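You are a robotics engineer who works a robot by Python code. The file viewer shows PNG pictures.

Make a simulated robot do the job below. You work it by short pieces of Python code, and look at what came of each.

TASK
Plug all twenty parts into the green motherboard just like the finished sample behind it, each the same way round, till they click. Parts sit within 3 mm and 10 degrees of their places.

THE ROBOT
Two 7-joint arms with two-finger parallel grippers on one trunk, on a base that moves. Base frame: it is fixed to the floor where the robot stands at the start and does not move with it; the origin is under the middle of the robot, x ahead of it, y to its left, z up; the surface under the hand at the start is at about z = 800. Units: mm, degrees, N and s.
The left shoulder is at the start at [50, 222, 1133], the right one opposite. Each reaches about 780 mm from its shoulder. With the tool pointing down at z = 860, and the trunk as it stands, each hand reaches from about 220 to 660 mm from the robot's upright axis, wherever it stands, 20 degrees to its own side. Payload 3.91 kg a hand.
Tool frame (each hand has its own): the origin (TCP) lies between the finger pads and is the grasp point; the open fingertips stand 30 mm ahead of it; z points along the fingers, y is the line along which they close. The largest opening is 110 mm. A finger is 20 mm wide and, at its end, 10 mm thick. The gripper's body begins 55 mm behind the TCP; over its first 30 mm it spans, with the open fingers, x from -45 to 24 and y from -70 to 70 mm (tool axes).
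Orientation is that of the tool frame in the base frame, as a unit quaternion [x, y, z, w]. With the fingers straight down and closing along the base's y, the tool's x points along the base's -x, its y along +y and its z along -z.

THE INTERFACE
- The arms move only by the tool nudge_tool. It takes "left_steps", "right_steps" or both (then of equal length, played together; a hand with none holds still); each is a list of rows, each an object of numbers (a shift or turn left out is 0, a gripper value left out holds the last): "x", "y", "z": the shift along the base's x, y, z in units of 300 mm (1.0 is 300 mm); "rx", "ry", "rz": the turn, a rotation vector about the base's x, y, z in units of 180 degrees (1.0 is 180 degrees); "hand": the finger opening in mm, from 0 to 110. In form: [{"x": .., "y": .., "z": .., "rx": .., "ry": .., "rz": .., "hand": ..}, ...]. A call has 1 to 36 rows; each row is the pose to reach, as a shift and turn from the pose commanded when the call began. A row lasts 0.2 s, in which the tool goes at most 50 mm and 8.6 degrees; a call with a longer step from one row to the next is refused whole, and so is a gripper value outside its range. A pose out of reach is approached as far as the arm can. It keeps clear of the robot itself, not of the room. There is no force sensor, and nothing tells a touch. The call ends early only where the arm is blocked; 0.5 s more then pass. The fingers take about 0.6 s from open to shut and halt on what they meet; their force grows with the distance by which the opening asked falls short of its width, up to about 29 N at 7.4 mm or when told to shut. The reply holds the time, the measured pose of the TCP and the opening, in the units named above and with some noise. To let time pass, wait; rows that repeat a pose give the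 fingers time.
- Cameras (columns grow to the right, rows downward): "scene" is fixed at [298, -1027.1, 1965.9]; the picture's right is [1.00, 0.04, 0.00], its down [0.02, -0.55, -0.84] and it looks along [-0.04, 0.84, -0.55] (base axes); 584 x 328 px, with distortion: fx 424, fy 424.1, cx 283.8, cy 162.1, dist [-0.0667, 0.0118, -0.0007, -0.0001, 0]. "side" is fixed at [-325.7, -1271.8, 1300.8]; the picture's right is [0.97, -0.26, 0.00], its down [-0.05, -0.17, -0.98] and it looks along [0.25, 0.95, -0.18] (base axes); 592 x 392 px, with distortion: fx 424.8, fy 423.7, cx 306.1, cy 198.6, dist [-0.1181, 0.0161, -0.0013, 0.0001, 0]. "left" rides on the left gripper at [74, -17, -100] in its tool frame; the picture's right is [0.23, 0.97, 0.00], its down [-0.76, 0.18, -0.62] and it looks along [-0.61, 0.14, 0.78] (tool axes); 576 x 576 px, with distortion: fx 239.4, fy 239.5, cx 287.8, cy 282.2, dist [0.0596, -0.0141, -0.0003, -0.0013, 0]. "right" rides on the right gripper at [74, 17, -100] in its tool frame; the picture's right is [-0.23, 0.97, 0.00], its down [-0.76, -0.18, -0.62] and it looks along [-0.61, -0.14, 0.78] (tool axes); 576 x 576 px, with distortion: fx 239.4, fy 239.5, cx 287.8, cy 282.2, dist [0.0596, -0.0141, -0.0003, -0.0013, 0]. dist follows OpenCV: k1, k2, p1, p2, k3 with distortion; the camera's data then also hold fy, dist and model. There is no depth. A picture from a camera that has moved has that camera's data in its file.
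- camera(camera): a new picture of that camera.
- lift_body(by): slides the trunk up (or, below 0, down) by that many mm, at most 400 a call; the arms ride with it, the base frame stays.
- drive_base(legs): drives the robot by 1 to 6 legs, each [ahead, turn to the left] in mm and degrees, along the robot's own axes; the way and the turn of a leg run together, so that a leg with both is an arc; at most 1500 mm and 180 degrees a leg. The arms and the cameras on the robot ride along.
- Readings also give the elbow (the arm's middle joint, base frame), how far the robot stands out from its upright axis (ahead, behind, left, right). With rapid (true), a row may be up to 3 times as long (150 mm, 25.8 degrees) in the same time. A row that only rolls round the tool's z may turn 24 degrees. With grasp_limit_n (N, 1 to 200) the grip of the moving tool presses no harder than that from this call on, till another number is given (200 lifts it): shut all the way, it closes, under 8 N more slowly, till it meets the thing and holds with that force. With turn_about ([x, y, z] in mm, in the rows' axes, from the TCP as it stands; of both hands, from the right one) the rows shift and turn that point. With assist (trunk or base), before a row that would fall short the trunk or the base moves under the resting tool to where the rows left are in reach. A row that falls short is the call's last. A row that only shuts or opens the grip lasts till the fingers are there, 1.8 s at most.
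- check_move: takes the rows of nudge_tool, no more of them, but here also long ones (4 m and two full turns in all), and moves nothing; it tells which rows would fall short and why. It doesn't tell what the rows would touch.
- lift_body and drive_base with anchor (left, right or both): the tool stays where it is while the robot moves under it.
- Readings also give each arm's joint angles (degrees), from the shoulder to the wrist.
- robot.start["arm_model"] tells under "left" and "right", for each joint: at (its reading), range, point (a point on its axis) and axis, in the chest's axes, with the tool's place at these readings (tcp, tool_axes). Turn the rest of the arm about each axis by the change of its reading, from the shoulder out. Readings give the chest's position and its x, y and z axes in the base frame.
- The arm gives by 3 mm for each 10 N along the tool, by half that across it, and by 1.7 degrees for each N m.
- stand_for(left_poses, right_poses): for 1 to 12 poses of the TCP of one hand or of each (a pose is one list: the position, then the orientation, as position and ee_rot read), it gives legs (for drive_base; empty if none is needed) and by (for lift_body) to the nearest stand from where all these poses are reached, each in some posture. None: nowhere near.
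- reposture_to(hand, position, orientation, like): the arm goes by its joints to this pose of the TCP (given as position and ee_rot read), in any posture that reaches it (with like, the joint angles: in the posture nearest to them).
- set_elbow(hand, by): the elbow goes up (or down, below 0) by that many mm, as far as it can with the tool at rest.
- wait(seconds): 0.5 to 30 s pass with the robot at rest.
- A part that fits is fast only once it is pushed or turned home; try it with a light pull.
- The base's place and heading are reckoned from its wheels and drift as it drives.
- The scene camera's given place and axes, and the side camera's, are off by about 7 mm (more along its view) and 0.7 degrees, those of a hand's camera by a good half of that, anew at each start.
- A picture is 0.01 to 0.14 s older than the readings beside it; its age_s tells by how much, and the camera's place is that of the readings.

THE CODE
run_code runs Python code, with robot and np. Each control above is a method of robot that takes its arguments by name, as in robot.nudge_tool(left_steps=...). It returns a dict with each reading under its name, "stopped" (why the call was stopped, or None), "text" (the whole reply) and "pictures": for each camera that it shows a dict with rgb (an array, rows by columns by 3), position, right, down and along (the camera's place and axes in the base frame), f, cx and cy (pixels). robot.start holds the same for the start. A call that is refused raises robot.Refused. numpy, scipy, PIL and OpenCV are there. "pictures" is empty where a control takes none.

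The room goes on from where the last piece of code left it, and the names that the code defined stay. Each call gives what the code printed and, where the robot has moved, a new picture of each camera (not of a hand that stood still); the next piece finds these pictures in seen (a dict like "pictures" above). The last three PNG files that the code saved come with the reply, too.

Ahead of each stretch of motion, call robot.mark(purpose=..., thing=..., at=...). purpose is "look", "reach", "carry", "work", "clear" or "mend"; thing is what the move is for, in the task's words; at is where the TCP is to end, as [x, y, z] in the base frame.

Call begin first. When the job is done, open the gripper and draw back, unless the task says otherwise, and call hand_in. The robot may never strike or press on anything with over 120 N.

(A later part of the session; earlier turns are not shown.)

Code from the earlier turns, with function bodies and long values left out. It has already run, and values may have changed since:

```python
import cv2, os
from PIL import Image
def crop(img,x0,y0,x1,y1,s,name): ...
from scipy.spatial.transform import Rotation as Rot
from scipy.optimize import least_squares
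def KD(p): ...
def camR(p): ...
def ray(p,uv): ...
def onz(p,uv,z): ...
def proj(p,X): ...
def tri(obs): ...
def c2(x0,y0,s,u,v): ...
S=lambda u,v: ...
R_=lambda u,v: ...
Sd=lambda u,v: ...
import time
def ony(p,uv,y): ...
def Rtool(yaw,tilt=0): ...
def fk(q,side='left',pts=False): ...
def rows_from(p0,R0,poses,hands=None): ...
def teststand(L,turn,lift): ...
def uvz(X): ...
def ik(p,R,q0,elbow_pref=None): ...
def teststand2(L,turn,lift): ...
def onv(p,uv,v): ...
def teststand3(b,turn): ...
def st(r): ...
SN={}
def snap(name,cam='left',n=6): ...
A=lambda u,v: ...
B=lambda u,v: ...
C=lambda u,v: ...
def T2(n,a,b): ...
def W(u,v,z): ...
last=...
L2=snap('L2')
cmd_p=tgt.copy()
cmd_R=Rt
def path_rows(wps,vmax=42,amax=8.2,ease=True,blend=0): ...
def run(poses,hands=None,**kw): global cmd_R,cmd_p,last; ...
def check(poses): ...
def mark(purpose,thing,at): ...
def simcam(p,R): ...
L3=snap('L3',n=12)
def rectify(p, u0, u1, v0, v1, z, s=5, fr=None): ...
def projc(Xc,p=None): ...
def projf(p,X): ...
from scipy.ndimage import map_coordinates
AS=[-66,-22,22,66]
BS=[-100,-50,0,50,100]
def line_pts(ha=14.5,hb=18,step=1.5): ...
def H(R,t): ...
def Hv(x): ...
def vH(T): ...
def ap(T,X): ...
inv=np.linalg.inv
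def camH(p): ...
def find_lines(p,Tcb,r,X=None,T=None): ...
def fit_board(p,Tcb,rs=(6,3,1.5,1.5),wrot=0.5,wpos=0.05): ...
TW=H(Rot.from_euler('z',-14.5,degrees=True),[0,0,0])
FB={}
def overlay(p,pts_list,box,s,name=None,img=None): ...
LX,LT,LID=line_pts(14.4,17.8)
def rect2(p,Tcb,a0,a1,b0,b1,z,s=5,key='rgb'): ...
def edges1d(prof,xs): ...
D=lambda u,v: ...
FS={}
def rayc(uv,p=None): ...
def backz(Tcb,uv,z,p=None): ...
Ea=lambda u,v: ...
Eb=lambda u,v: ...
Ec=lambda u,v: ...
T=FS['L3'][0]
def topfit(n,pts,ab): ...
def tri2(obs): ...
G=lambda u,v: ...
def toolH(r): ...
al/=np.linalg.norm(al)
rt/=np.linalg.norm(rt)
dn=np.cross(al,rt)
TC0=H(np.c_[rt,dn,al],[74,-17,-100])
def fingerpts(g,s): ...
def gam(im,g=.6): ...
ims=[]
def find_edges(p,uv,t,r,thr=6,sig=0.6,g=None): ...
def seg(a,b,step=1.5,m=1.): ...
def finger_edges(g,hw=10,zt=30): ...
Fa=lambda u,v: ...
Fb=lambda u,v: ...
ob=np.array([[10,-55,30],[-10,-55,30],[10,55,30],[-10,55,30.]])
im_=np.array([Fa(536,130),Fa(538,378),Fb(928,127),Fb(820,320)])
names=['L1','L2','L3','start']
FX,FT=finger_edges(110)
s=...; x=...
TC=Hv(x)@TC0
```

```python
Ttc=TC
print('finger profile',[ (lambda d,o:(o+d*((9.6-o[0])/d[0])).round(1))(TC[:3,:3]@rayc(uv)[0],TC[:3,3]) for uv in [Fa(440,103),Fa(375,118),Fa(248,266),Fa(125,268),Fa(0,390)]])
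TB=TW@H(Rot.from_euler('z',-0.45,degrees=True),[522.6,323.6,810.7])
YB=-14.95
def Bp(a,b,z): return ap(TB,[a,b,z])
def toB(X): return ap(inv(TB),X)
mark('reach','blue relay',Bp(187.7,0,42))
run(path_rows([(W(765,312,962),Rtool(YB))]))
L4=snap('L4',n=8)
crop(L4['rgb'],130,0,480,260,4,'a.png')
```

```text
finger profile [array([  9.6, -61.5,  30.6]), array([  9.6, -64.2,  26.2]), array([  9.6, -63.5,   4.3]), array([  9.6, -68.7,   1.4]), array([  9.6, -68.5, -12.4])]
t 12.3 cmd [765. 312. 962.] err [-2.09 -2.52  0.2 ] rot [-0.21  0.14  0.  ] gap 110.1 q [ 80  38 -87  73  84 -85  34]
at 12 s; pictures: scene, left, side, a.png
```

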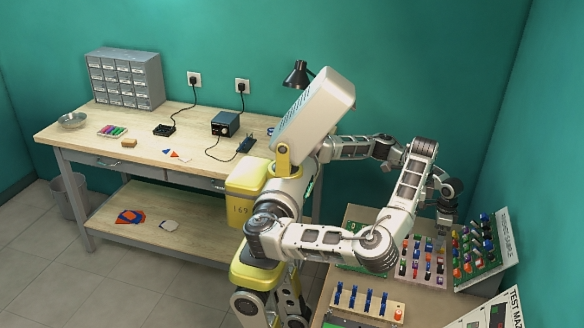

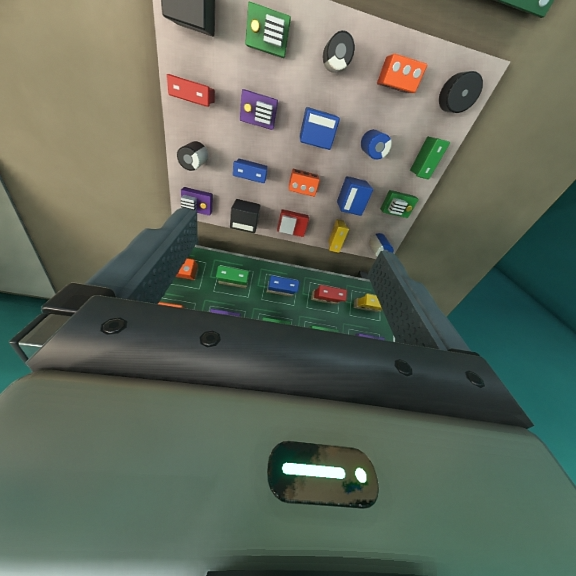

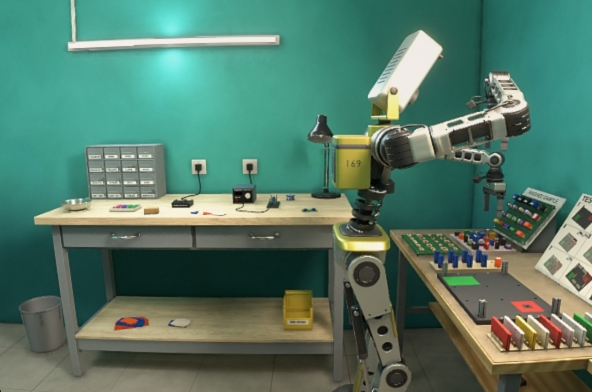

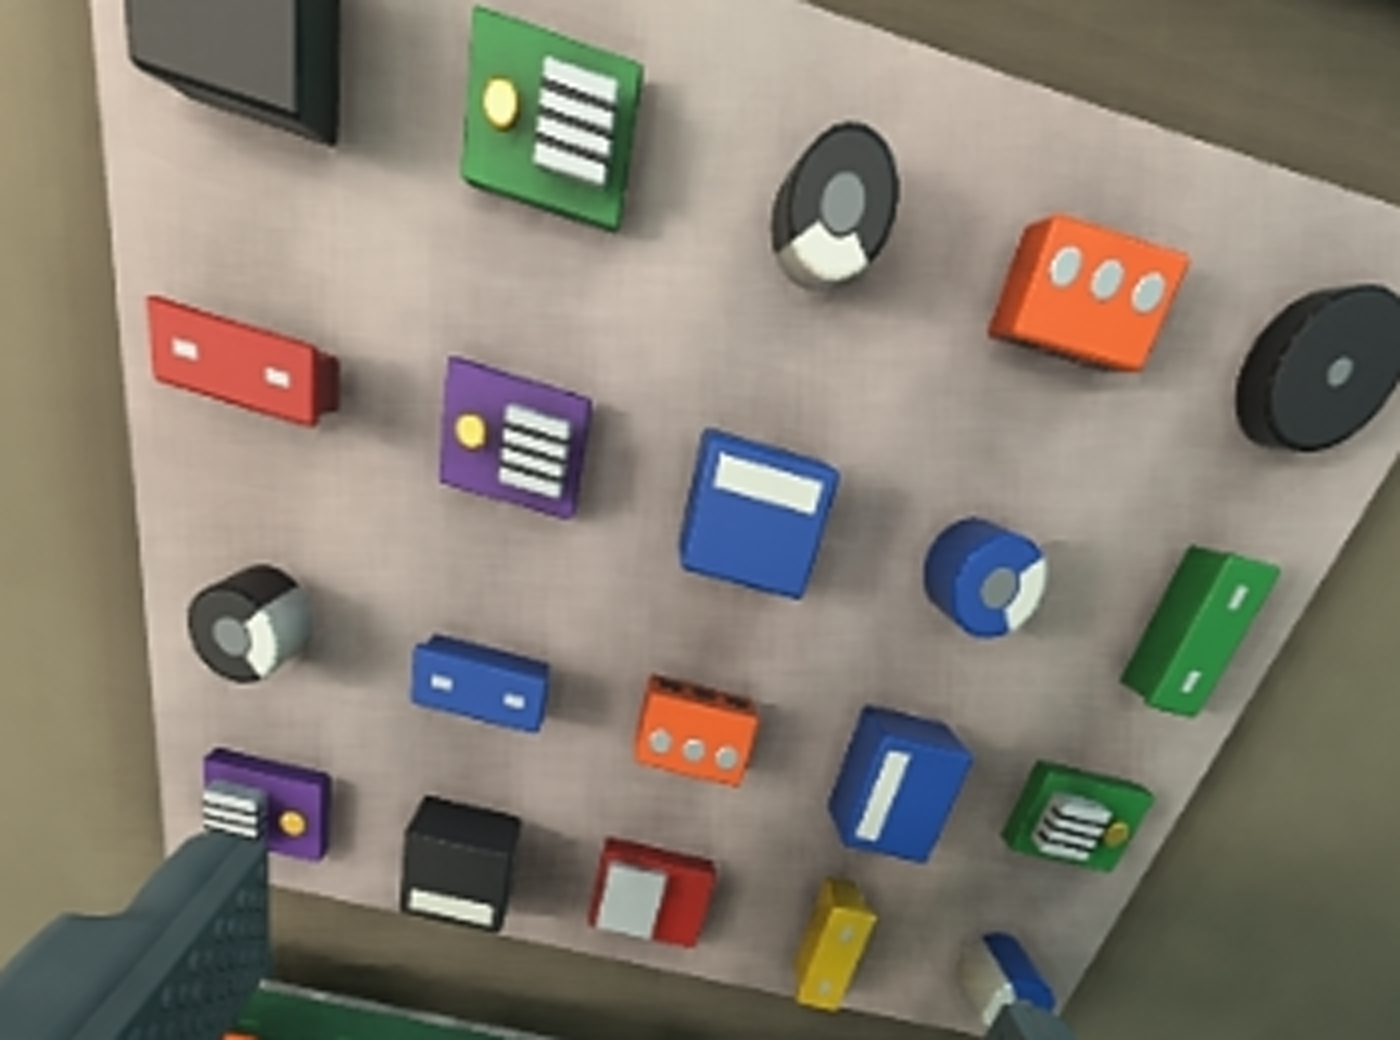

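```python
# part models: origin at body-bottom centre, axes as on the sample
DIM=dict(
 relay=dict(ha=10.3,hb=12.2,h=26.3,sa=-5.0,sha=2.4,shb=9.5),
 fuse=dict(ha=5.6,hb=14.1,h=21.5,hh=5,ba=3.8,bb=13.3,db=7.2),
 term=dict(ha=7.8,hb=13.0,h=17,sa=3,sb=8.2,sr=2.5),
 mod=dict(ha=9.5,hb=14.1,h=10,kb=5,kha=6.3,khb=6,kh=19,lb=-7.5,lr=2.9,lh=12),
 cap=dict(r=9,h=28,cr=3.6),
 buzz=dict(r=12,h=14,cr=2),
 sw=dict(ha=11.2,hb=15.3,h=8,kb=-6,kha=9.5,khb=7.5,kh=12))
def prims(t,d=None):
    d=d or DIM[t]
    bx=lambda a,b,ha,hb,z0,z1:('box',np.array([a-ha,b-hb,z0]),np.array([a+ha,b+hb,z1]))
    if t=='relay': return [bx(0,0,d['ha'],d['hb'],0,d['h']),('rect',d['sa'],0,d['sha'],d['shb'],d['h']+.1)]
    if t=='fuse': return [bx(0,0,d['ha'],d['hb'],d['h']-d['hh'],d['h']),bx(0,0,d['ba'],d['bb'],0,d['h']-d['hh'])+('notop',)]
    if t=='term': return [bx(0,0,d['ha'],d['hb'],0,d['h'])]+[('circ',d['sa'],k*d['sb'],d['sr'],d['h']+.3) for k in(-1,0,1)]
    if t=='mod': return [bx(0,0,d['ha'],d['hb'],0,d['h']),bx(0,d['kb'],d['kha'],d['khb'],d['h'],d['kh'])+('occ',),('circ',0,d['lb'],d['lr'],d['lh'])]
    if t in('cap','buzz'): return [('cyl',d['r'],0,d['h']),('circ',0,0,d['cr'],d['h']+.1)]
    if t=='sw': return [bx(0,0,d['ha'],d['hb'],0,d['h']),bx(0,d['kb'],d['kha'],d['khb'],d['h'],d['kh'])]
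def circ(a,b,r,z,n):
    th=np.arange(n)*2*np.pi/n
    return np.c_[a+r*np.cos(th),b+r*np.sin(th),np.full(n,z)],np.c_[-np.sin(th),np.cos(th),np.zeros(n)]
def edge_pts(pr,o):
    """fixed-size sample set; o = camera position in part frame. returns X,T,front"""
    X=[];T=[];F=[]
    for q in pr:
        if q[0]=='box':
            if 'occ' in q[3:]: continue
            lo,hi=q[1],q[2]
            for ax in range(3):
                i,j=[k for k in range(3) if k!=ax]
                for si in(0,1):
                    for sj in(0,1):
                        n=8;s=np.linspace(.14,.86,n);x=np.zeros((n,3));x[:,ax]=lo[ax]+s*(hi[ax]-lo[ax]);x[:,i]=(lo,hi)[si][i];x[:,j]=(lo,hi)[sj][j]
                        fi=(o[i]-x[0,i])*(2*si-1)>0;fj=(o[j]-x[0,j])*(2*sj-1)>0
                        t=np.zeros((n,3));t[:,ax]=1
                        ok=(fi or fj) and not('notop' in q[3:] and j==2 and sj==1)
                        X.append(x);T.append(t);F.append(np.full(n,(1. if fi!=fj else .5)*ok))
        elif q[0]=='rect':
            _,a,b,ha,hb,z=q
            for s in(-1,1):
                x=np.c_[np.full(6,a+s*ha),b+np.linspace(-.8,.8,6)*hb,np.full(6,z)];X.append(x);T.append(np.tile([0,1.,0],(6,1)));F.append(np.ones(6))
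                x=np.c_[a+np.linspace(-.4,.4,3)*ha,np.full(3,b+s*hb),np.full(3,z)];X.append(x);T.append(np.tile([1.,0,0],(3,1)));F.append(np.ones(3))
        elif q[0]=='circ':
            x,t=circ(*q[1:],10);X.append(x);T.append(t);F.append(np.ones(10))
        elif q[0]=='cyl':
            _,r,z0,z1=q
            x,t=circ(0,0,r,z1,28);X.append(x);T.append(t);F.append(np.where(((o[:2]-x[:,:2])*x[:,:2]).sum(1)>0,.5,1.))
            x,t=circ(0,0,r,z0,28);X.append(x);T.append(t);F.append((((o[:2]-x[:,:2])*x[:,:2]).sum(1)>0)*1.)
            D_=np.hypot(o[0],o[1]);a0=np.arctan2(o[1],o[0]);da=np.arccos(min(r/D_,1))
            for s in(-1,1):
                x=np.c_[np.full(8,r*np.cos(a0+s*da)),np.full(8,r*np.sin(a0+s*da)),z0+np.linspace(.12,.88,8)*(z1-z0)];X.append(x);T.append(np.tile([0,0,1.],(8,1)));F.append(np.full(8,1.*(D_>1.5*r)))
    return np.vstack(X),np.vstack(T),np.concatenate(F)
def hit(pr,o,X,grow):
    """is segment o->X blocked by prims (part frame)"""
    d=X-o;out=np.zeros(len(X),bool)
    for q in pr:
        if q[0]=='box':
            lo,hi=q[1]-grow,q[2]+grow
            with np.errstate(divide='ignore',invalid='ignore'):
                t1=(lo-o)/d;t2=(hi-o)/d
            tn=np.minimum(t1,t2).max(1);tf=np.maximum(t1,t2).min(1)
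            out|=(tn<tf)&(tn<1)&(tf>0)
        elif q[0]=='cyl':
            r=q[1]+grow;a=(d[:,:2]**2).sum(1);b=d[:,:2]@o[:2];c=o[:2]@o[:2]-r*r;disc=b*b-a*c;sq=np.sqrt(np.clip(disc,0,None))
            t1=(q[2]-grow-o[2])/d[:,2];t2=(q[3]+grow-o[2])/d[:,2]
            tn=np.maximum((-b-sq)/a,np.minimum(t1,t2));tf=np.minimum((-b+sq)/a,np.maximum(t1,t2))
            out|=(disc>0)&(tn<tf)&(tn<1)
    return out
def gripper_prims(g):
    pr=[]
    for s in(-1,1):
        for w,z0,z1 in((9.3,3,30),(14,-60,4)):
            y=sorted([s*g/2,s*(g/2+w)]);pr.append(('box',np.array([-10,y[0],z0]),np.array([10,y[1],z1])))
    return pr
def below_body(uv): return uv[:,1]>295+(uv[:,0]-95)*0.155-3
def Hp(a,b,z,yaw): return H(Rot.from_euler('z',yaw,degrees=True),[a,b,z])
TA=[143.7,187.7,231.7,275.7]
layout=[[('relay','black',0),('mod','green',0),('cap','black',90),('term','orange',180),('buzz','black',0)],
 [('fuse','red',0),('mod','purple',0),('relay','blue',0),('cap','blue',180),('fuse','green',90)],
 [('cap','black',180),('fuse','blue',0),('term','orange',0),('relay','blue',90),('mod','green',180)],
 [('mod','purple',180),('relay','black',180),('sw','red',0),('fuse','yellow',90),('cap','blue',0)]]
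PARTS={(i,j):dict(t=t,c=c,x=np.array([TA[i],BS[j],4.0,y],float),where='tray') for i,row in enumerate(layout) for j,(t,c,y) in enumerate(row)}
SAMPLE=[['term','fuse','fuse','fuse','fuse'],['term','mod','mod','mod','mod'],['sw','cap','cap','cap','cap'],['buzz','relay','relay','relay','relay']]
def observe(p,objs,keys,r,gap,thr=5,grip_grow=1.0):
    """objs: {key:(type,T_cam_part)}"""
    out={}
    for k in keys:
        t,Tcp=objs[k];o=inv(Tcp)[:3,3];pr=prims(t);X,Tn,F=edge_pts(pr,o)
        Xc=ap(Tcp,X);uv=projc(Xc,p)
        ok=(F>0)&(Xc[:,2]>20)&(np.hypot(Xc[:,0],Xc[:,1])<1.7*Xc[:,2])&(uv[:,0]>4)&(uv[:,0]<571)&(uv[:,1]>4)
        if gap is not None: ok&=~below_body(uv)
        if not ok.any(): continue
        ok&=~hit(pr,o,X,-.15)
        for k2,(t2,T2_) in objs.items():
            if k2!=k and np.linalg.norm(T2_[:3,3]-Tcp[:3,3])<110:
                Ti=inv(T2_);ok&=~hit(prims(t2),Ti[:3,3],ap(Ti,Xc),1.)
        if gap is not None: ok&=~hit(gripper_prims(gap),TC[:3,3],ap(TC,Xc),grip_grow)
        idx=np.where(ok)[0]
        if len(idx)<4: continue
        tt=projc(ap(Tcp,X[idx]+Tn[idx]*.3),p)-uv[idx]
        good,m,n,b=find_edges(p,uv[idx],tt,r,thr)
        good&=np.linalg.norm(tt,axis=1)>.05
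        if good.sum()>=4: out[k]=(idx[good],m[good],n[good],F[idx[good]],X[idx[good]])
    return out
def wire(p,objs,gap=None):
    L=[]
    for k,(t,Tcp) in objs.items():
        o=inv(Tcp)[:3,3];pr=prims(t);X,Tn,F=edge_pts(pr,o);Xc=ap(Tcp,X);ok=(F>0)&~hit(pr,o,X,-.15)&(Xc[:,2]>20)&(np.hypot(Xc[:,0],Xc[:,1])<1.7*Xc[:,2])
        if gap is not None: ok&=~hit(gripper_prims(gap),TC[:3,3],ap(TC,Xc),0)
        L.append(projc(Xc[ok],p))
    return np.vstack(L)
def cam_pred(p): return inv(camH(p)@inv(TC0)@TC)@TB     # T_cam_board from the readings
T4=cam_pred(L4)
overlay(L4,[(wire(L4,{k:(v['t'],T4@Hp(*v['x'])) for k,v in PARTS.items()}),(255,0,255))],(140,0,500,260),4,'a.png')
Ts=FS['L3'][0]
SP={(i,j):(SAMPLE[i][j],Ts@Hp(AS[i],BS[j],8,0)) for i in range(4) for j in range(5)}
overlay(L3,[(wire(L3,SP),(255,0,255))],(200,0,570,295),4,'b.png');
print(uvz(ap(camH(L4)@inv(TC0),[0,0,0])),uvz(ap(camH(L3)@inv(TC0),[0,0,0])),uvz(ap(camH(L2)@inv(TC0),[0,0,0])))
```

```text
[[763.23 310.31 963.65]] [[ 836.34  271.09 1033.83]] [[ 570.24  334.95 1010.72]]
at 12 s; pictures: a.png, b.png
```

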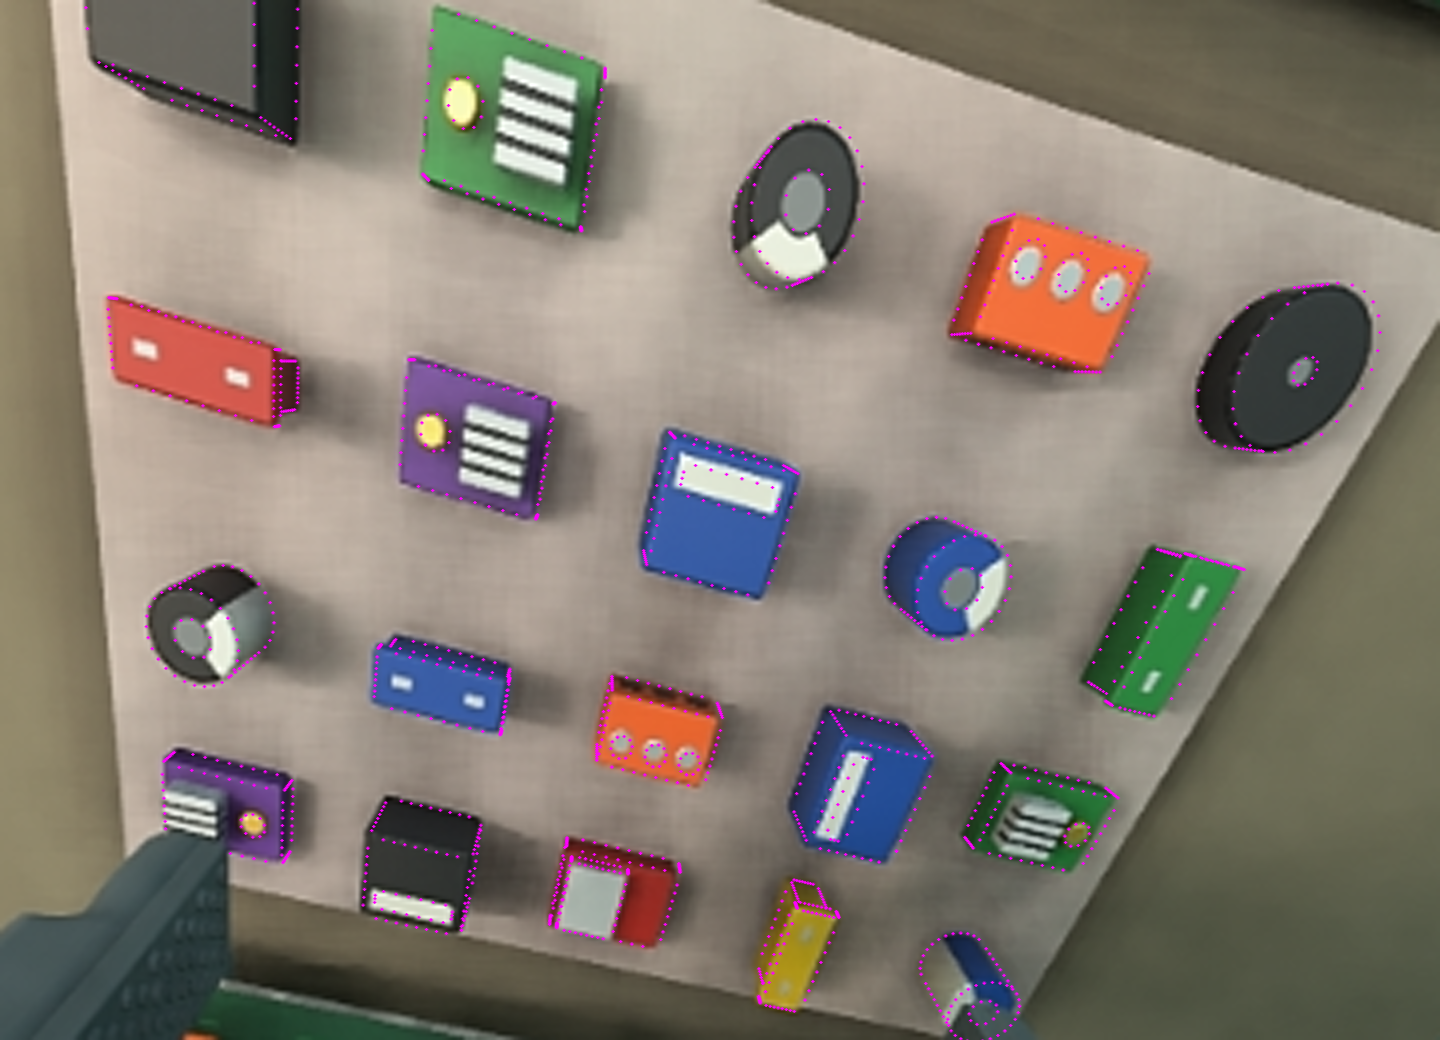

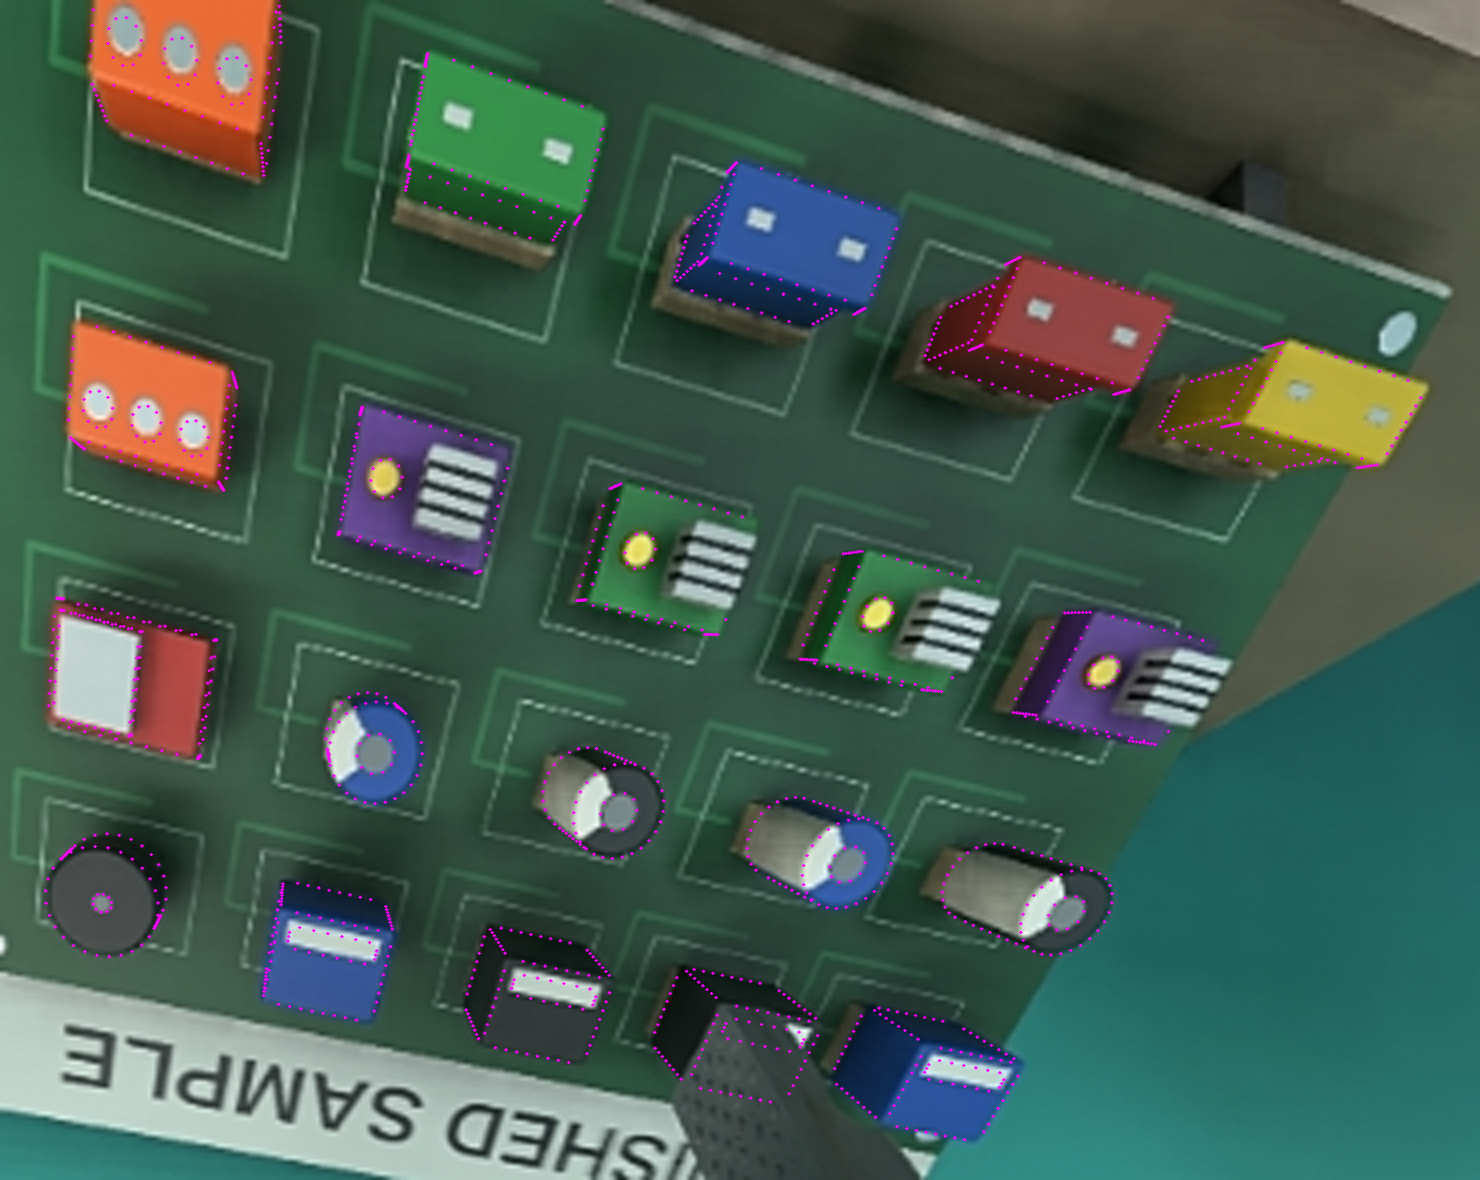

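```python
import copy
free_d=[('relay',k) for k in('ha','hb','h','sa','sha','shb')]+[('fuse',k) for k in('ha','hb','h','ba','bb')]+[('term',k) for k in('ha','hb','h','sa','sb','sr')]+[('mod',k) for k in('ha','hb','h','lb','lr','lh')]+[('cap',k) for k in('r','h','cr')]+[('buzz',k) for k in('r','h','cr')]+[('sw',k) for k in('ha','hb','h','kb','kha','khb','kh')]
keys=list(PARTS)
CAMS={'L1':FB['L1'][0],'L2':FB['L2'][0],'R1':FB['R1'][0],'L4':T4}
zs=8.0;zt=4.0
from scipy.sparse import lil_matrix
for r in(1.5,1.0):
    obs={n:observe(SN[n],{k:(v['t'],CAMS[n]@Hp(*v['x'])) for k,v in PARTS.items()},keys,r,110 if n!='R1' else None) for n in CAMS}
    SP={(i,j):(SAMPLE[i][j],Ts@Hp(AS[i],BS[j],zs,0)) for i in range(4) for j in range(5)}
    obsS=observe(L3,SP,list(SP),r,110)
    d0=np.array([DIM[t][k] for t,k in free_d]);nd=len(d0)
    def unpack(x):
        Dm=copy.deepcopy(DIM)
        for (t,k),v in zip(free_d,d0+x[:nd]): Dm[t][k]=v
        px={k:PARTS[k]['x']+np.array([x[nd+3*i],x[nd+3*i+1],x[-8],x[nd+3*i+2]]) for i,k in enumerate(keys)}
        return Dm,px,zs+x[-7],Hv(x[-6:])@CAMS['L4']
    def f(x):
        Dm,px,z_,T4_=unpack(x);res=[]
        for n in CAMS:
            Tc=T4_ if n=='L4' else CAMS[n]
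            for k,(idx,m,nn,w,_) in obs[n].items():
                Tcp=Tc@Hp(*px[k]);t=PARTS[k]['t'];X=edge_pts(prims(t,Dm[t]),inv(Tcp)[:3,3])[0][idx]
                res.append(((projc(ap(Tcp,X))-m)*nn).sum(1)*w*(.6 if n=='R1' else 1))
        for (i,j),(idx,m,nn,w,_) in obsS.items():
            Tcp=Ts@Hp(AS[i],BS[j],z_,0);t=SAMPLE[i][j];X=edge_pts(prims(t,Dm[t]),inv(Tcp)[:3,3])[0][idx]
            res.append(((projc(ap(Tcp,X))-m)*nn).sum(1)*w)
        res.append(x*.15)
        return np.concatenate(res)
    t0=time.time();s=least_squares(f,np.zeros(nd+60+8),loss='cauchy',f_scale=.3,max_nfev=6)
    DIM,px,zs,CAMS['L4']=unpack(s.x)
    for k in keys: PARTS[k]['x']=px[k]
    print(time.time()-t0,len(s.fun),np.median(np.abs(s.fun)),zs)
for t in DIM: print(t,{k:round(float(v),1) for k,v in DIM[t].items()})
for k in keys: print(k,PARTS[k]['t'],PARTS[k]['x']-[TA[k[0]],BS[k[1]],0,0])
print('tool in board: vision',vH(inv(CAMS['L4'])@inv(TC)),'reading',vH(inv(T4)@inv(TC)))
```

```text
50.11258339881897 7290 0.14696717331531978 8.478771516468496
48.909719467163086 7307 0.13316290133470168 8.506651163126113
relay {'ha': 10.7, 'hb': 12.6, 'h': 25.3, 'sa': -5.9, 'sha': 2.6, 'shb': 10.1}
fuse {'ha': 5.6, 'hb': 14.2, 'h': 21.3, 'hh': 5.0, 'ba': 4.3, 'bb': 13.7, 'db': 7.2}
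term {'ha': 7.9, 'hb': 12.7, 'h': 17.1, 'sa': 2.1, 'sb': 8.0, 'sr': 2.4}
mod {'ha': 9.8, 'hb': 13.9, 'h': 9.4, 'kb': 5.0, 'kha': 6.3, 'khb': 6.0, 'kh': 19.0, 'lb': -8.0, 'lr': 2.5, 'lh': 12.1}
cap {'r': 8.8, 'h': 27.4, 'cr': 3.4}
buzz {'r': 11.8, 'h': 13.4, 'cr': 1.9}
sw {'ha': 11.0, 'hb': 14.4, 'h': 8.8, 'kb': -5.9, 'kha': 8.7, 'khb': 7.3, 'kh': 12.7}
(0, 0) relay [0.24 0.08 3.74 0.14]
(0, 1) mod [ 0.1   0.1   3.74 -0.16]
(0, 2) cap [ 0.17 -0.1   3.74 90.  ]
(0, 3) term [  0.11  -0.28   3.74 179.99]
(0, 4) buzz [ 0.11 -0.24  3.74  0.  ]
(1, 0) fuse [-0.08  0.16  3.74 -0.47]
(1, 1) mod [-0.08  0.04  3.74 -0.31]
(1, 2) relay [-0.03 -0.11  3.74  0.15]
(1, 3) cap [  0.03  -0.25   3.74 180.  ]
(1, 4) fuse [-0.14 -0.32  3.74 90.22]
(2, 0) cap [  0.02   0.     3.74 180.  ]
(2, 1) fuse [ 0.1  -0.02  3.74 -0.47]
(2, 2) term [-0.08 -0.33  3.74 -0.16]
(2, 3) relay [-0.1  -0.29  3.74 89.77]
(2, 4) mod [ -0.2   -0.44   3.74 179.97]
(3, 0) mod [ -0.21   0.06   3.74 180.11]
(3, 1) relay [ -0.11  -0.04   3.74 180.06]
(3, 2) sw [0.   0.25 3.74 0.34]
(3, 3) fuse [-0.37 -0.34  3.74 90.05]
(3, 4) cap [-0.27 -0.51  3.74  0.  ]
tool in board: vision [ 240.72  -10.52  152.95    0.18 -179.79    0.61] reading [ 240.73  -11.4   152.95    0.09 -179.78    0.36]
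at 12 s; pictures: none, as the robot has not moved
```

```python
# regular grid for the tray
Xg=np.array([[TA[k[0]],BS[k[1]],1] for k in keys],float);Yg=np.array([PARTS[k]['x'][:2] for k in keys])
cf=np.linalg.lstsq(Xg,Yg,rcond=None)[0];print(cf)
for k,g in zip(keys,Xg@cf):
    PARTS[k]['x']=np.array([g[0],g[1],3.74,layout[k[0]][k[1]][2]],float)
ZS=8.5
RD=Rot.from_quat([0,1,0,0])
def Rb(yaw): return Rot.from_euler('z',yaw,degrees=True)*RD      # tool orientation in the board frame
RB=Rot.from_matrix(TB[:3,:3])
def show(T,yaw=0): # position and rotation error against an upright pose
    return np.r_[T[:3,3],np.degrees((Rot.from_matrix(T[:3,:3])*Rb(yaw).inv()).as_rotvec())]
def showp(T,yaw=0):
    return np.r_[T[:3,3],np.degrees((Rot.from_matrix(T[:3,:3])*Rot.from_euler('z',-yaw,degrees=True)).as_rotvec())]
def static_objs(Tcb): return {k:(v['t'],Tcb@Hp(*v['x'])) for k,v in PARTS.items() if v['where']!='hand'}
def locate(p,gap,held=None,skip=(),verbose=True,T0=None):
    """camera-from-board pose from silk lines and standing parts"""
    T0=cam_pred(p) if T0 is None else T0
    Tt0=inv(T0)@inv(TC);x=np.zeros(6)
    def Tx(x):
        Tt=Tt0.copy();Tt[:3,:3]=Rot.from_rotvec(np.radians(x[3:])).as_matrix()@Tt0[:3,:3];Tt[:3,3]+=x[:3];return inv(Tt@TC)
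    for r in(4,2.5,1.2,1.0):
        Tcb=Tx(x);objs=static_objs(Tcb)
        use=[k for k in objs if k not in skip and PARTS[k]['where']=='tray' and np.linalg.norm(objs[k][1][:3,3])<260]
        if held is not None: objs['held']=(PARTS[held]['t'],inv(TC)@PARTS[held]['Ttp'])
        ob=observe(p,objs,use,r,gap)
        idx,m,n=find_lines(p,Tcb,r)
        if len(idx):
            Xc=ap(Tcb,LX[idx]);ok=~hit(gripper_prims(gap),TC[:3,3],ap(TC,Xc),1.)&~below_body(m)
            for k,(t,Tp) in objs.items():
                if k=='held' or PARTS[k]['where']=='board': Ti=inv(Tp);ok&=~hit(prims(t),Ti[:3,3],ap(Ti,Xc),1.)
            idx,m,n=idx[ok],m[ok],n[ok]
        X=[LX[idx]];M=[m];N=[n];Wt=[np.ones(len(idx))]
        for k,(i_,m_,n_,w_,X_) in ob.items(): X.append(ap(Hp(*PARTS[k]['x']),X_));M.append(m_);N.append(n_);Wt.append(w_*.7)
        X,M,N,Wt=np.vstack(X),np.vstack(M),np.vstack(N),np.concatenate(Wt)
        s=least_squares(lambda x:np.r_[((projc(ap(Tx(x),X))-M)*N).sum(1)*Wt,x[:3]*.1,x[3:]*.6],x,loss='cauchy',f_scale=max(.3,r/4));x=s.x
    if verbose: print('  locate: lines',len(idx),'edges',len(X)-len(idx),'med',np.median(np.abs(s.fun)).round(2),'vision-reading',x.round(2))
    p['Tcb']=Tx(x);p['Tbt']=inv(Tx(x))@inv(TC);p['used']=X
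    return p['Tbt']
def goB(a,b,z,yaw=0): return (Bp(a,b,z),RB*Rb(yaw))
def cmdB(): return inv(TB)@H(cmd_R,cmd_p)
def view(p,gap,box=(150,60,450,330),s=4,name='a.png',held=None,dots=True):
    objs=static_objs(p['Tcb'])
    if held is not None: objs['held']=(PARTS[held]['t'],inv(TC)@PARTS[held]['Ttp'])
    L=[(wire(p,objs,gap),(255,0,255)),(projc(ap(inv(TC),finger_edges(gap,9.63)[0])),(255,255,0))] if dots else []
    return overlay(p,L,box,s,name)
k=(1,2);x=PARTS[k]['x']
ps=path_rows([goB(x[0],x[1],68)]);print(len(ps))
run(ps,hands=[37]*len(ps))
p=snap('h1',n=3);Tt=locate(p,last['left_finger_gap']);print(show(Tt),show(cmdB()),x)
view(p,last['left_finger_gap']);
```

```text
[[ 1.   -0.  ]
 [-0.    1.  ]
 [ 0.44 -0.04]]
4
t 13.6 cmd [710.31 322.01 878.7 ] err [-0.96 -2.32 -0.4 ] rot [0. 0. 0.] gap 37.4 q [ 72  45 -92  84  79 -74  41] 
  locate: lines 69 edges 1203 med 0.12 vision-reading [-0.62  0.27 -0.03 -0.24  0.04  0.1 ]
[186.28  -1.77  68.71  -0.27   0.     0.02] [187.71  -0.12  68.     0.     0.    -0.  ] [187.71  -0.12   3.74   0.  ]
at 14 s; pictures: scene, left, side, a.png
```

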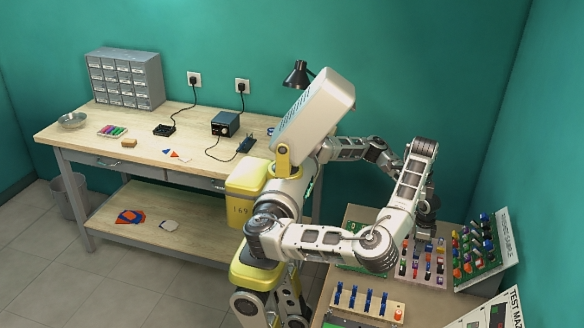

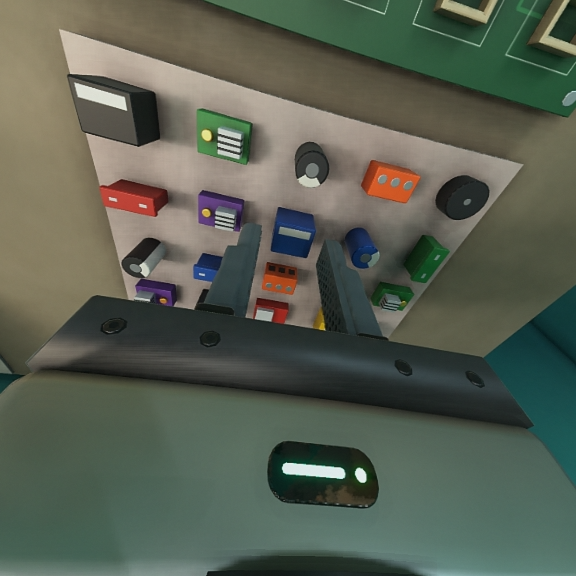

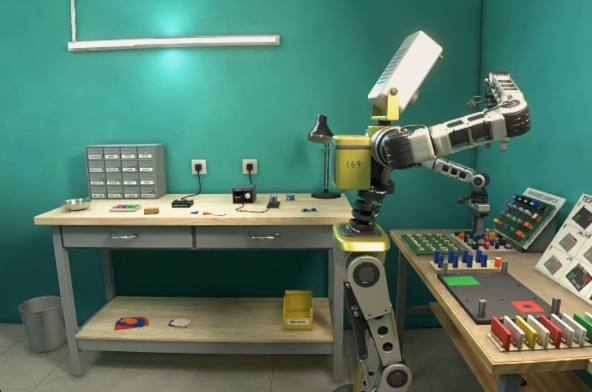

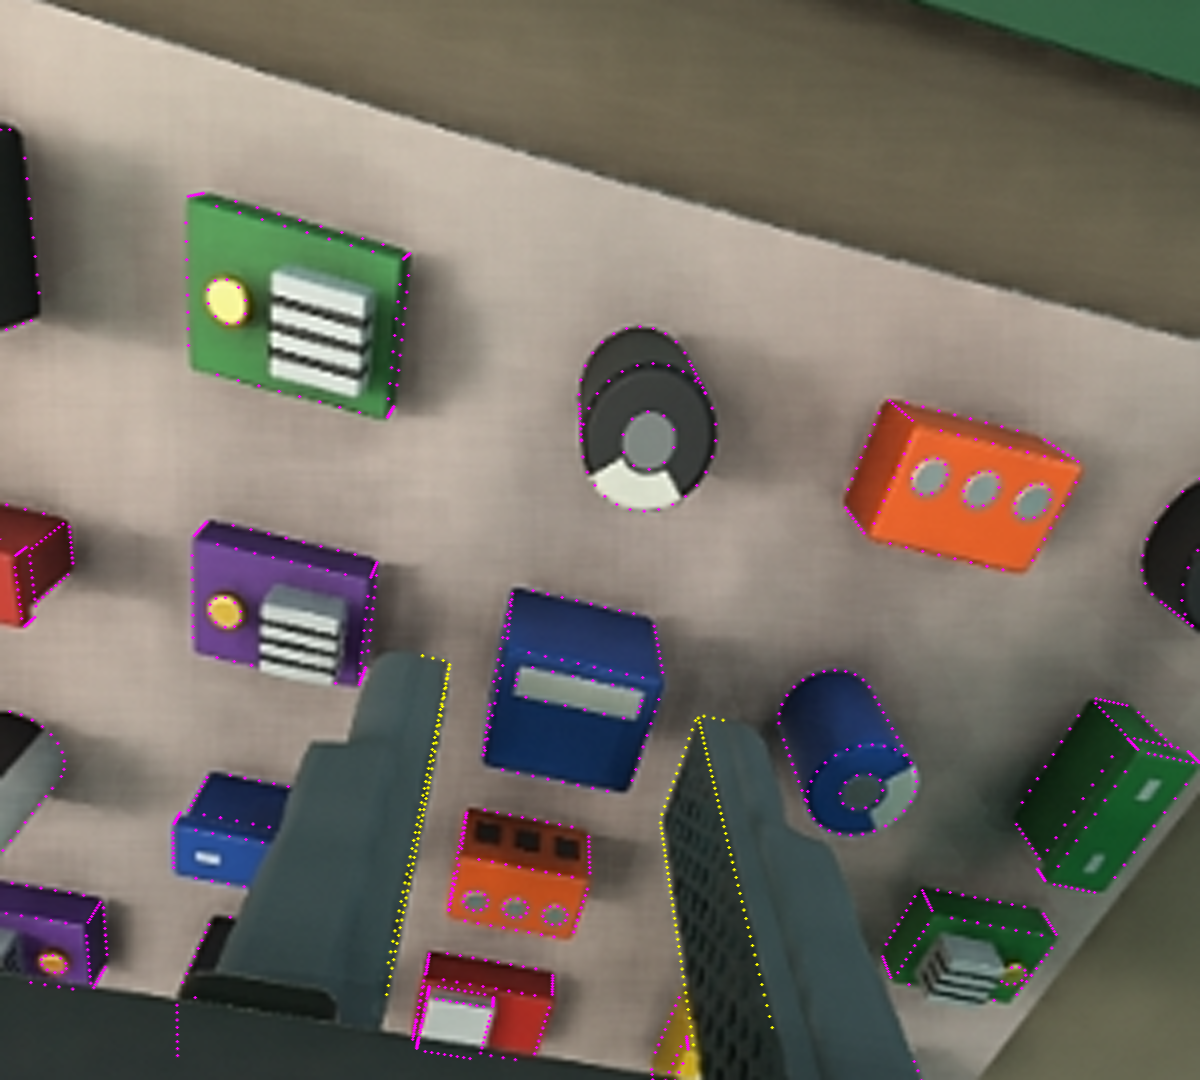

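```python
def corr(Tt,Tdes,gain_rot=1.0):
    """commanded pose that should bring the measured tool pose Tt to Tdes (board frame)"""
    C=cmdB();p=C[:3,3]+Tdes[:3,3]-Tt[:3,3]
    rv=Rot.from_matrix(Tdes[:3,:3]@Tt[:3,:3].T).as_rotvec()*gain_rot
    return ap(TB,p),RB*Rot.from_rotvec(rv)*Rot.from_matrix(C[:3,:3])
Td=H(Rb(0),[x[0],x[1],37])
g=corr(Tt,Td)
up=lambda g,dz:(g[0]+np.array([0,0,dz]),g[1])
run([up(g,20),up(g,6),g])
p=snap('g1',n=3);Tt=locate(p,last['left_finger_gap']);print(show(Tt),show(cmdB()),x)
view(p,last['left_finger_gap']);
```

```text
t 14.7 cmd [711.75 323.65 846.99] err [-0.97 -0.7  -1.49] rot [-0.02  0.16  0.02] gap 37.4 q [ 69  43 -93  80  77 -71  39] 
  locate: lines 24 edges 955 med 0.13 vision-reading [-2.07  0.88 -0.77 -0.16 -0.05  0.01]
[187.97   1.91  37.01   0.23   0.14   0.04] [189.15   1.54  36.29   0.27  -0.    -0.02] [187.71  -0.12   3.74   0.  ]
at 15 s; pictures: scene, left, side, a.png
```

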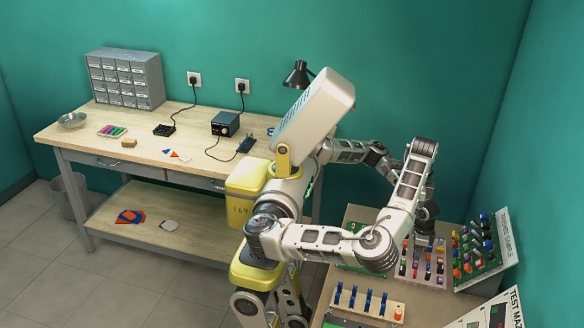

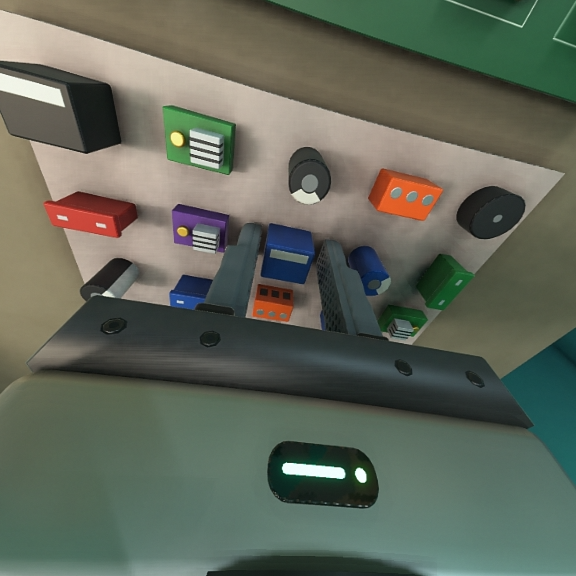

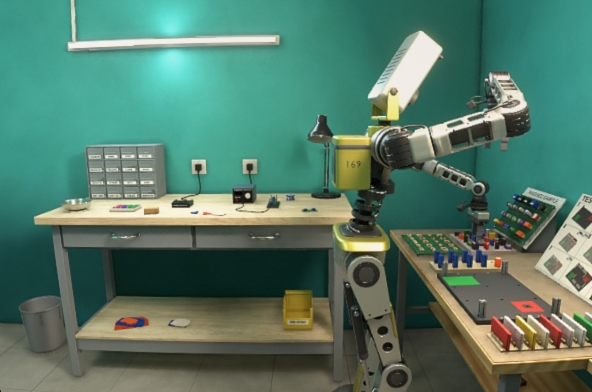

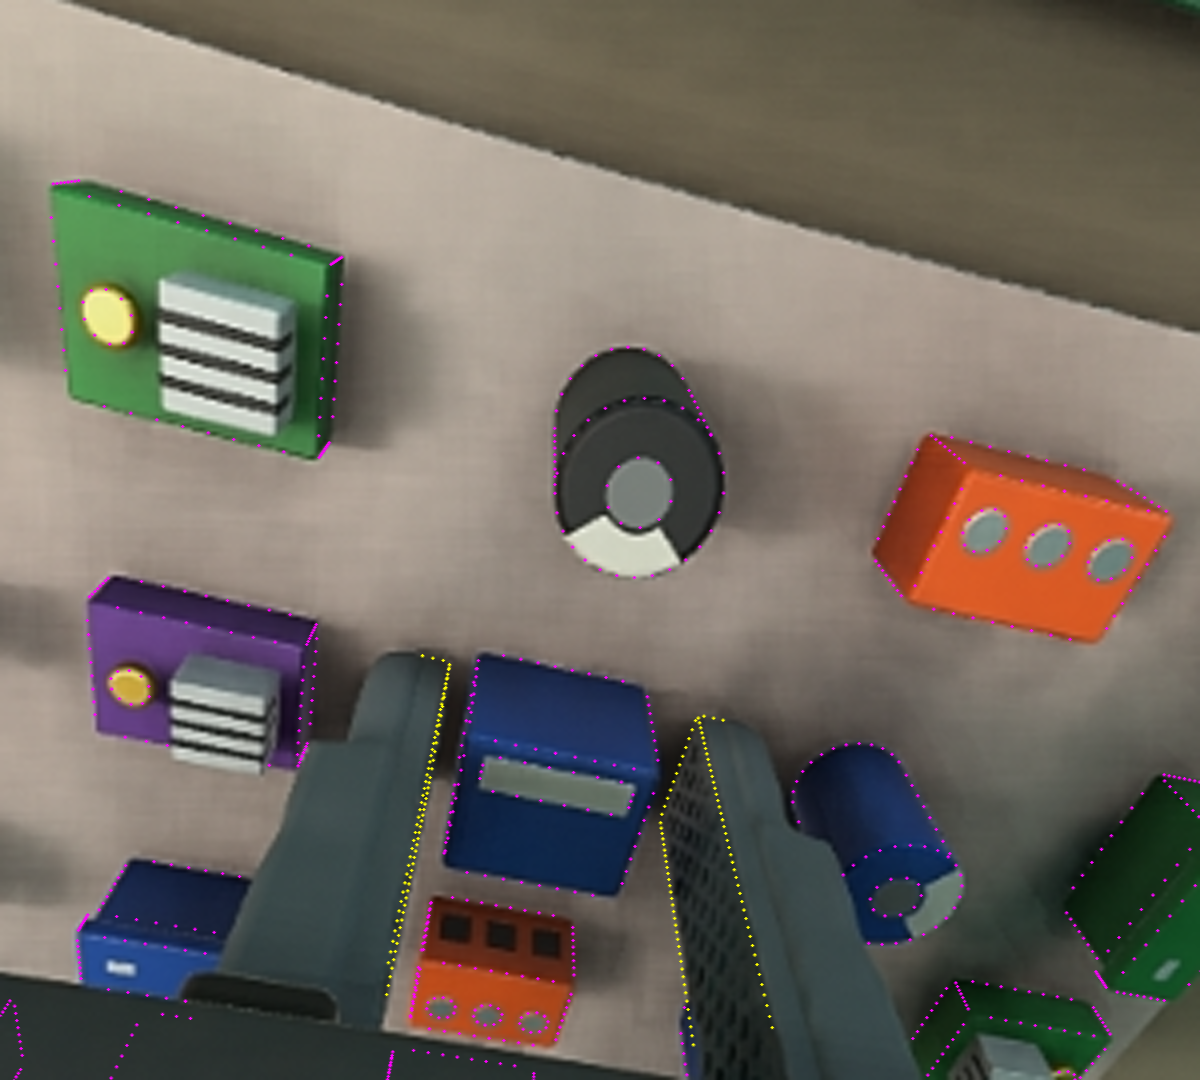

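```python
g=corr(Tt,Td)
run([g,g],hands=[37,0])
p=snap('g2',n=3);Tt=locate(p,last['left_finger_gap'],skip=[k]);print(show(Tt),show(cmdB()),x)
def fit_part(p,t,Tcp,gap,others={},prior=(.05,.05,.05,.15,.15,.15),rs=(3,1.5,1.0),zc=8):
    """refine a part's pose (camera frame); priors are in the part's own axes"""
    x=np.zeros(6);prior=np.array(prior);Z=H(np.eye(3),[0,0,zc])
    Tx=lambda x:Tcp@Z@Hv(x)@inv(Z)
    for r in rs:
        objs=dict(others);objs['me']=(t,Tx(x))
        ob=observe(p,objs,['me'],r,gap,thr=3.5,grip_grow=.3)
        if 'me' not in ob: return Tcp,None
        idx,m,n,w,X=ob['me']
        s=least_squares(lambda x:np.r_[((projc(ap(Tx(x),X))-m)*n).sum(1)*w,x*prior],x,loss='cauchy',f_scale=max(.3,r/4));x=s.x
    cov=np.linalg.inv(s.jac.T@s.jac)*.25**2
    return Tx(x),dict(x=x,N=len(idx),med=np.median(np.abs(s.fun[:-6])),sd=np.sqrt(np.diag(cov)))
Tcp,info=fit_part(p,'relay',p['Tcb']@Hp(*x),last['left_finger_gap']);print(info)
print('part in tool',vH(TC@Tcp),'in board',showp(inv(p['Tcb'])@Tcp))
view(p,last['left_finger_gap'],box=(220,180,380,320),s=8);
```

```text
t 15.4 cmd [711.48 321.63 846.98] err [-1.03  0.21 -0.98] rot [0.01 0.26 0.06] gap 25.1 q [ 69  43 -93  80  77 -71  39] 
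  locate: lines 22 edges 886 med 0.12 vision-reading [-1.11  0.51  0.45 -0.12  0.    0.12]
[187.91  -0.06  36.94  -0.24  -0.02   0.06] [188.89  -0.49  36.28   0.04  -0.14  -0.06] [187.71  -0.12   3.74   0.  ]
{'x': array([ 0.76, -0.03, -0.93, -1.23,  0.14, -0.72]), 'N': 40, 'med': np.float64(0.08381207759523798), 'sd': array([0.19, 0.32, 0.34, 0.86, 0.21, 0.62])}
part in tool [  -0.53   -0.12   34.13    1.21 -179.83   -1.57] in board [188.45  -0.32   2.82  -1.23   0.14  -0.72]
at 15 s; pictures: scene, left, side, a.png
```

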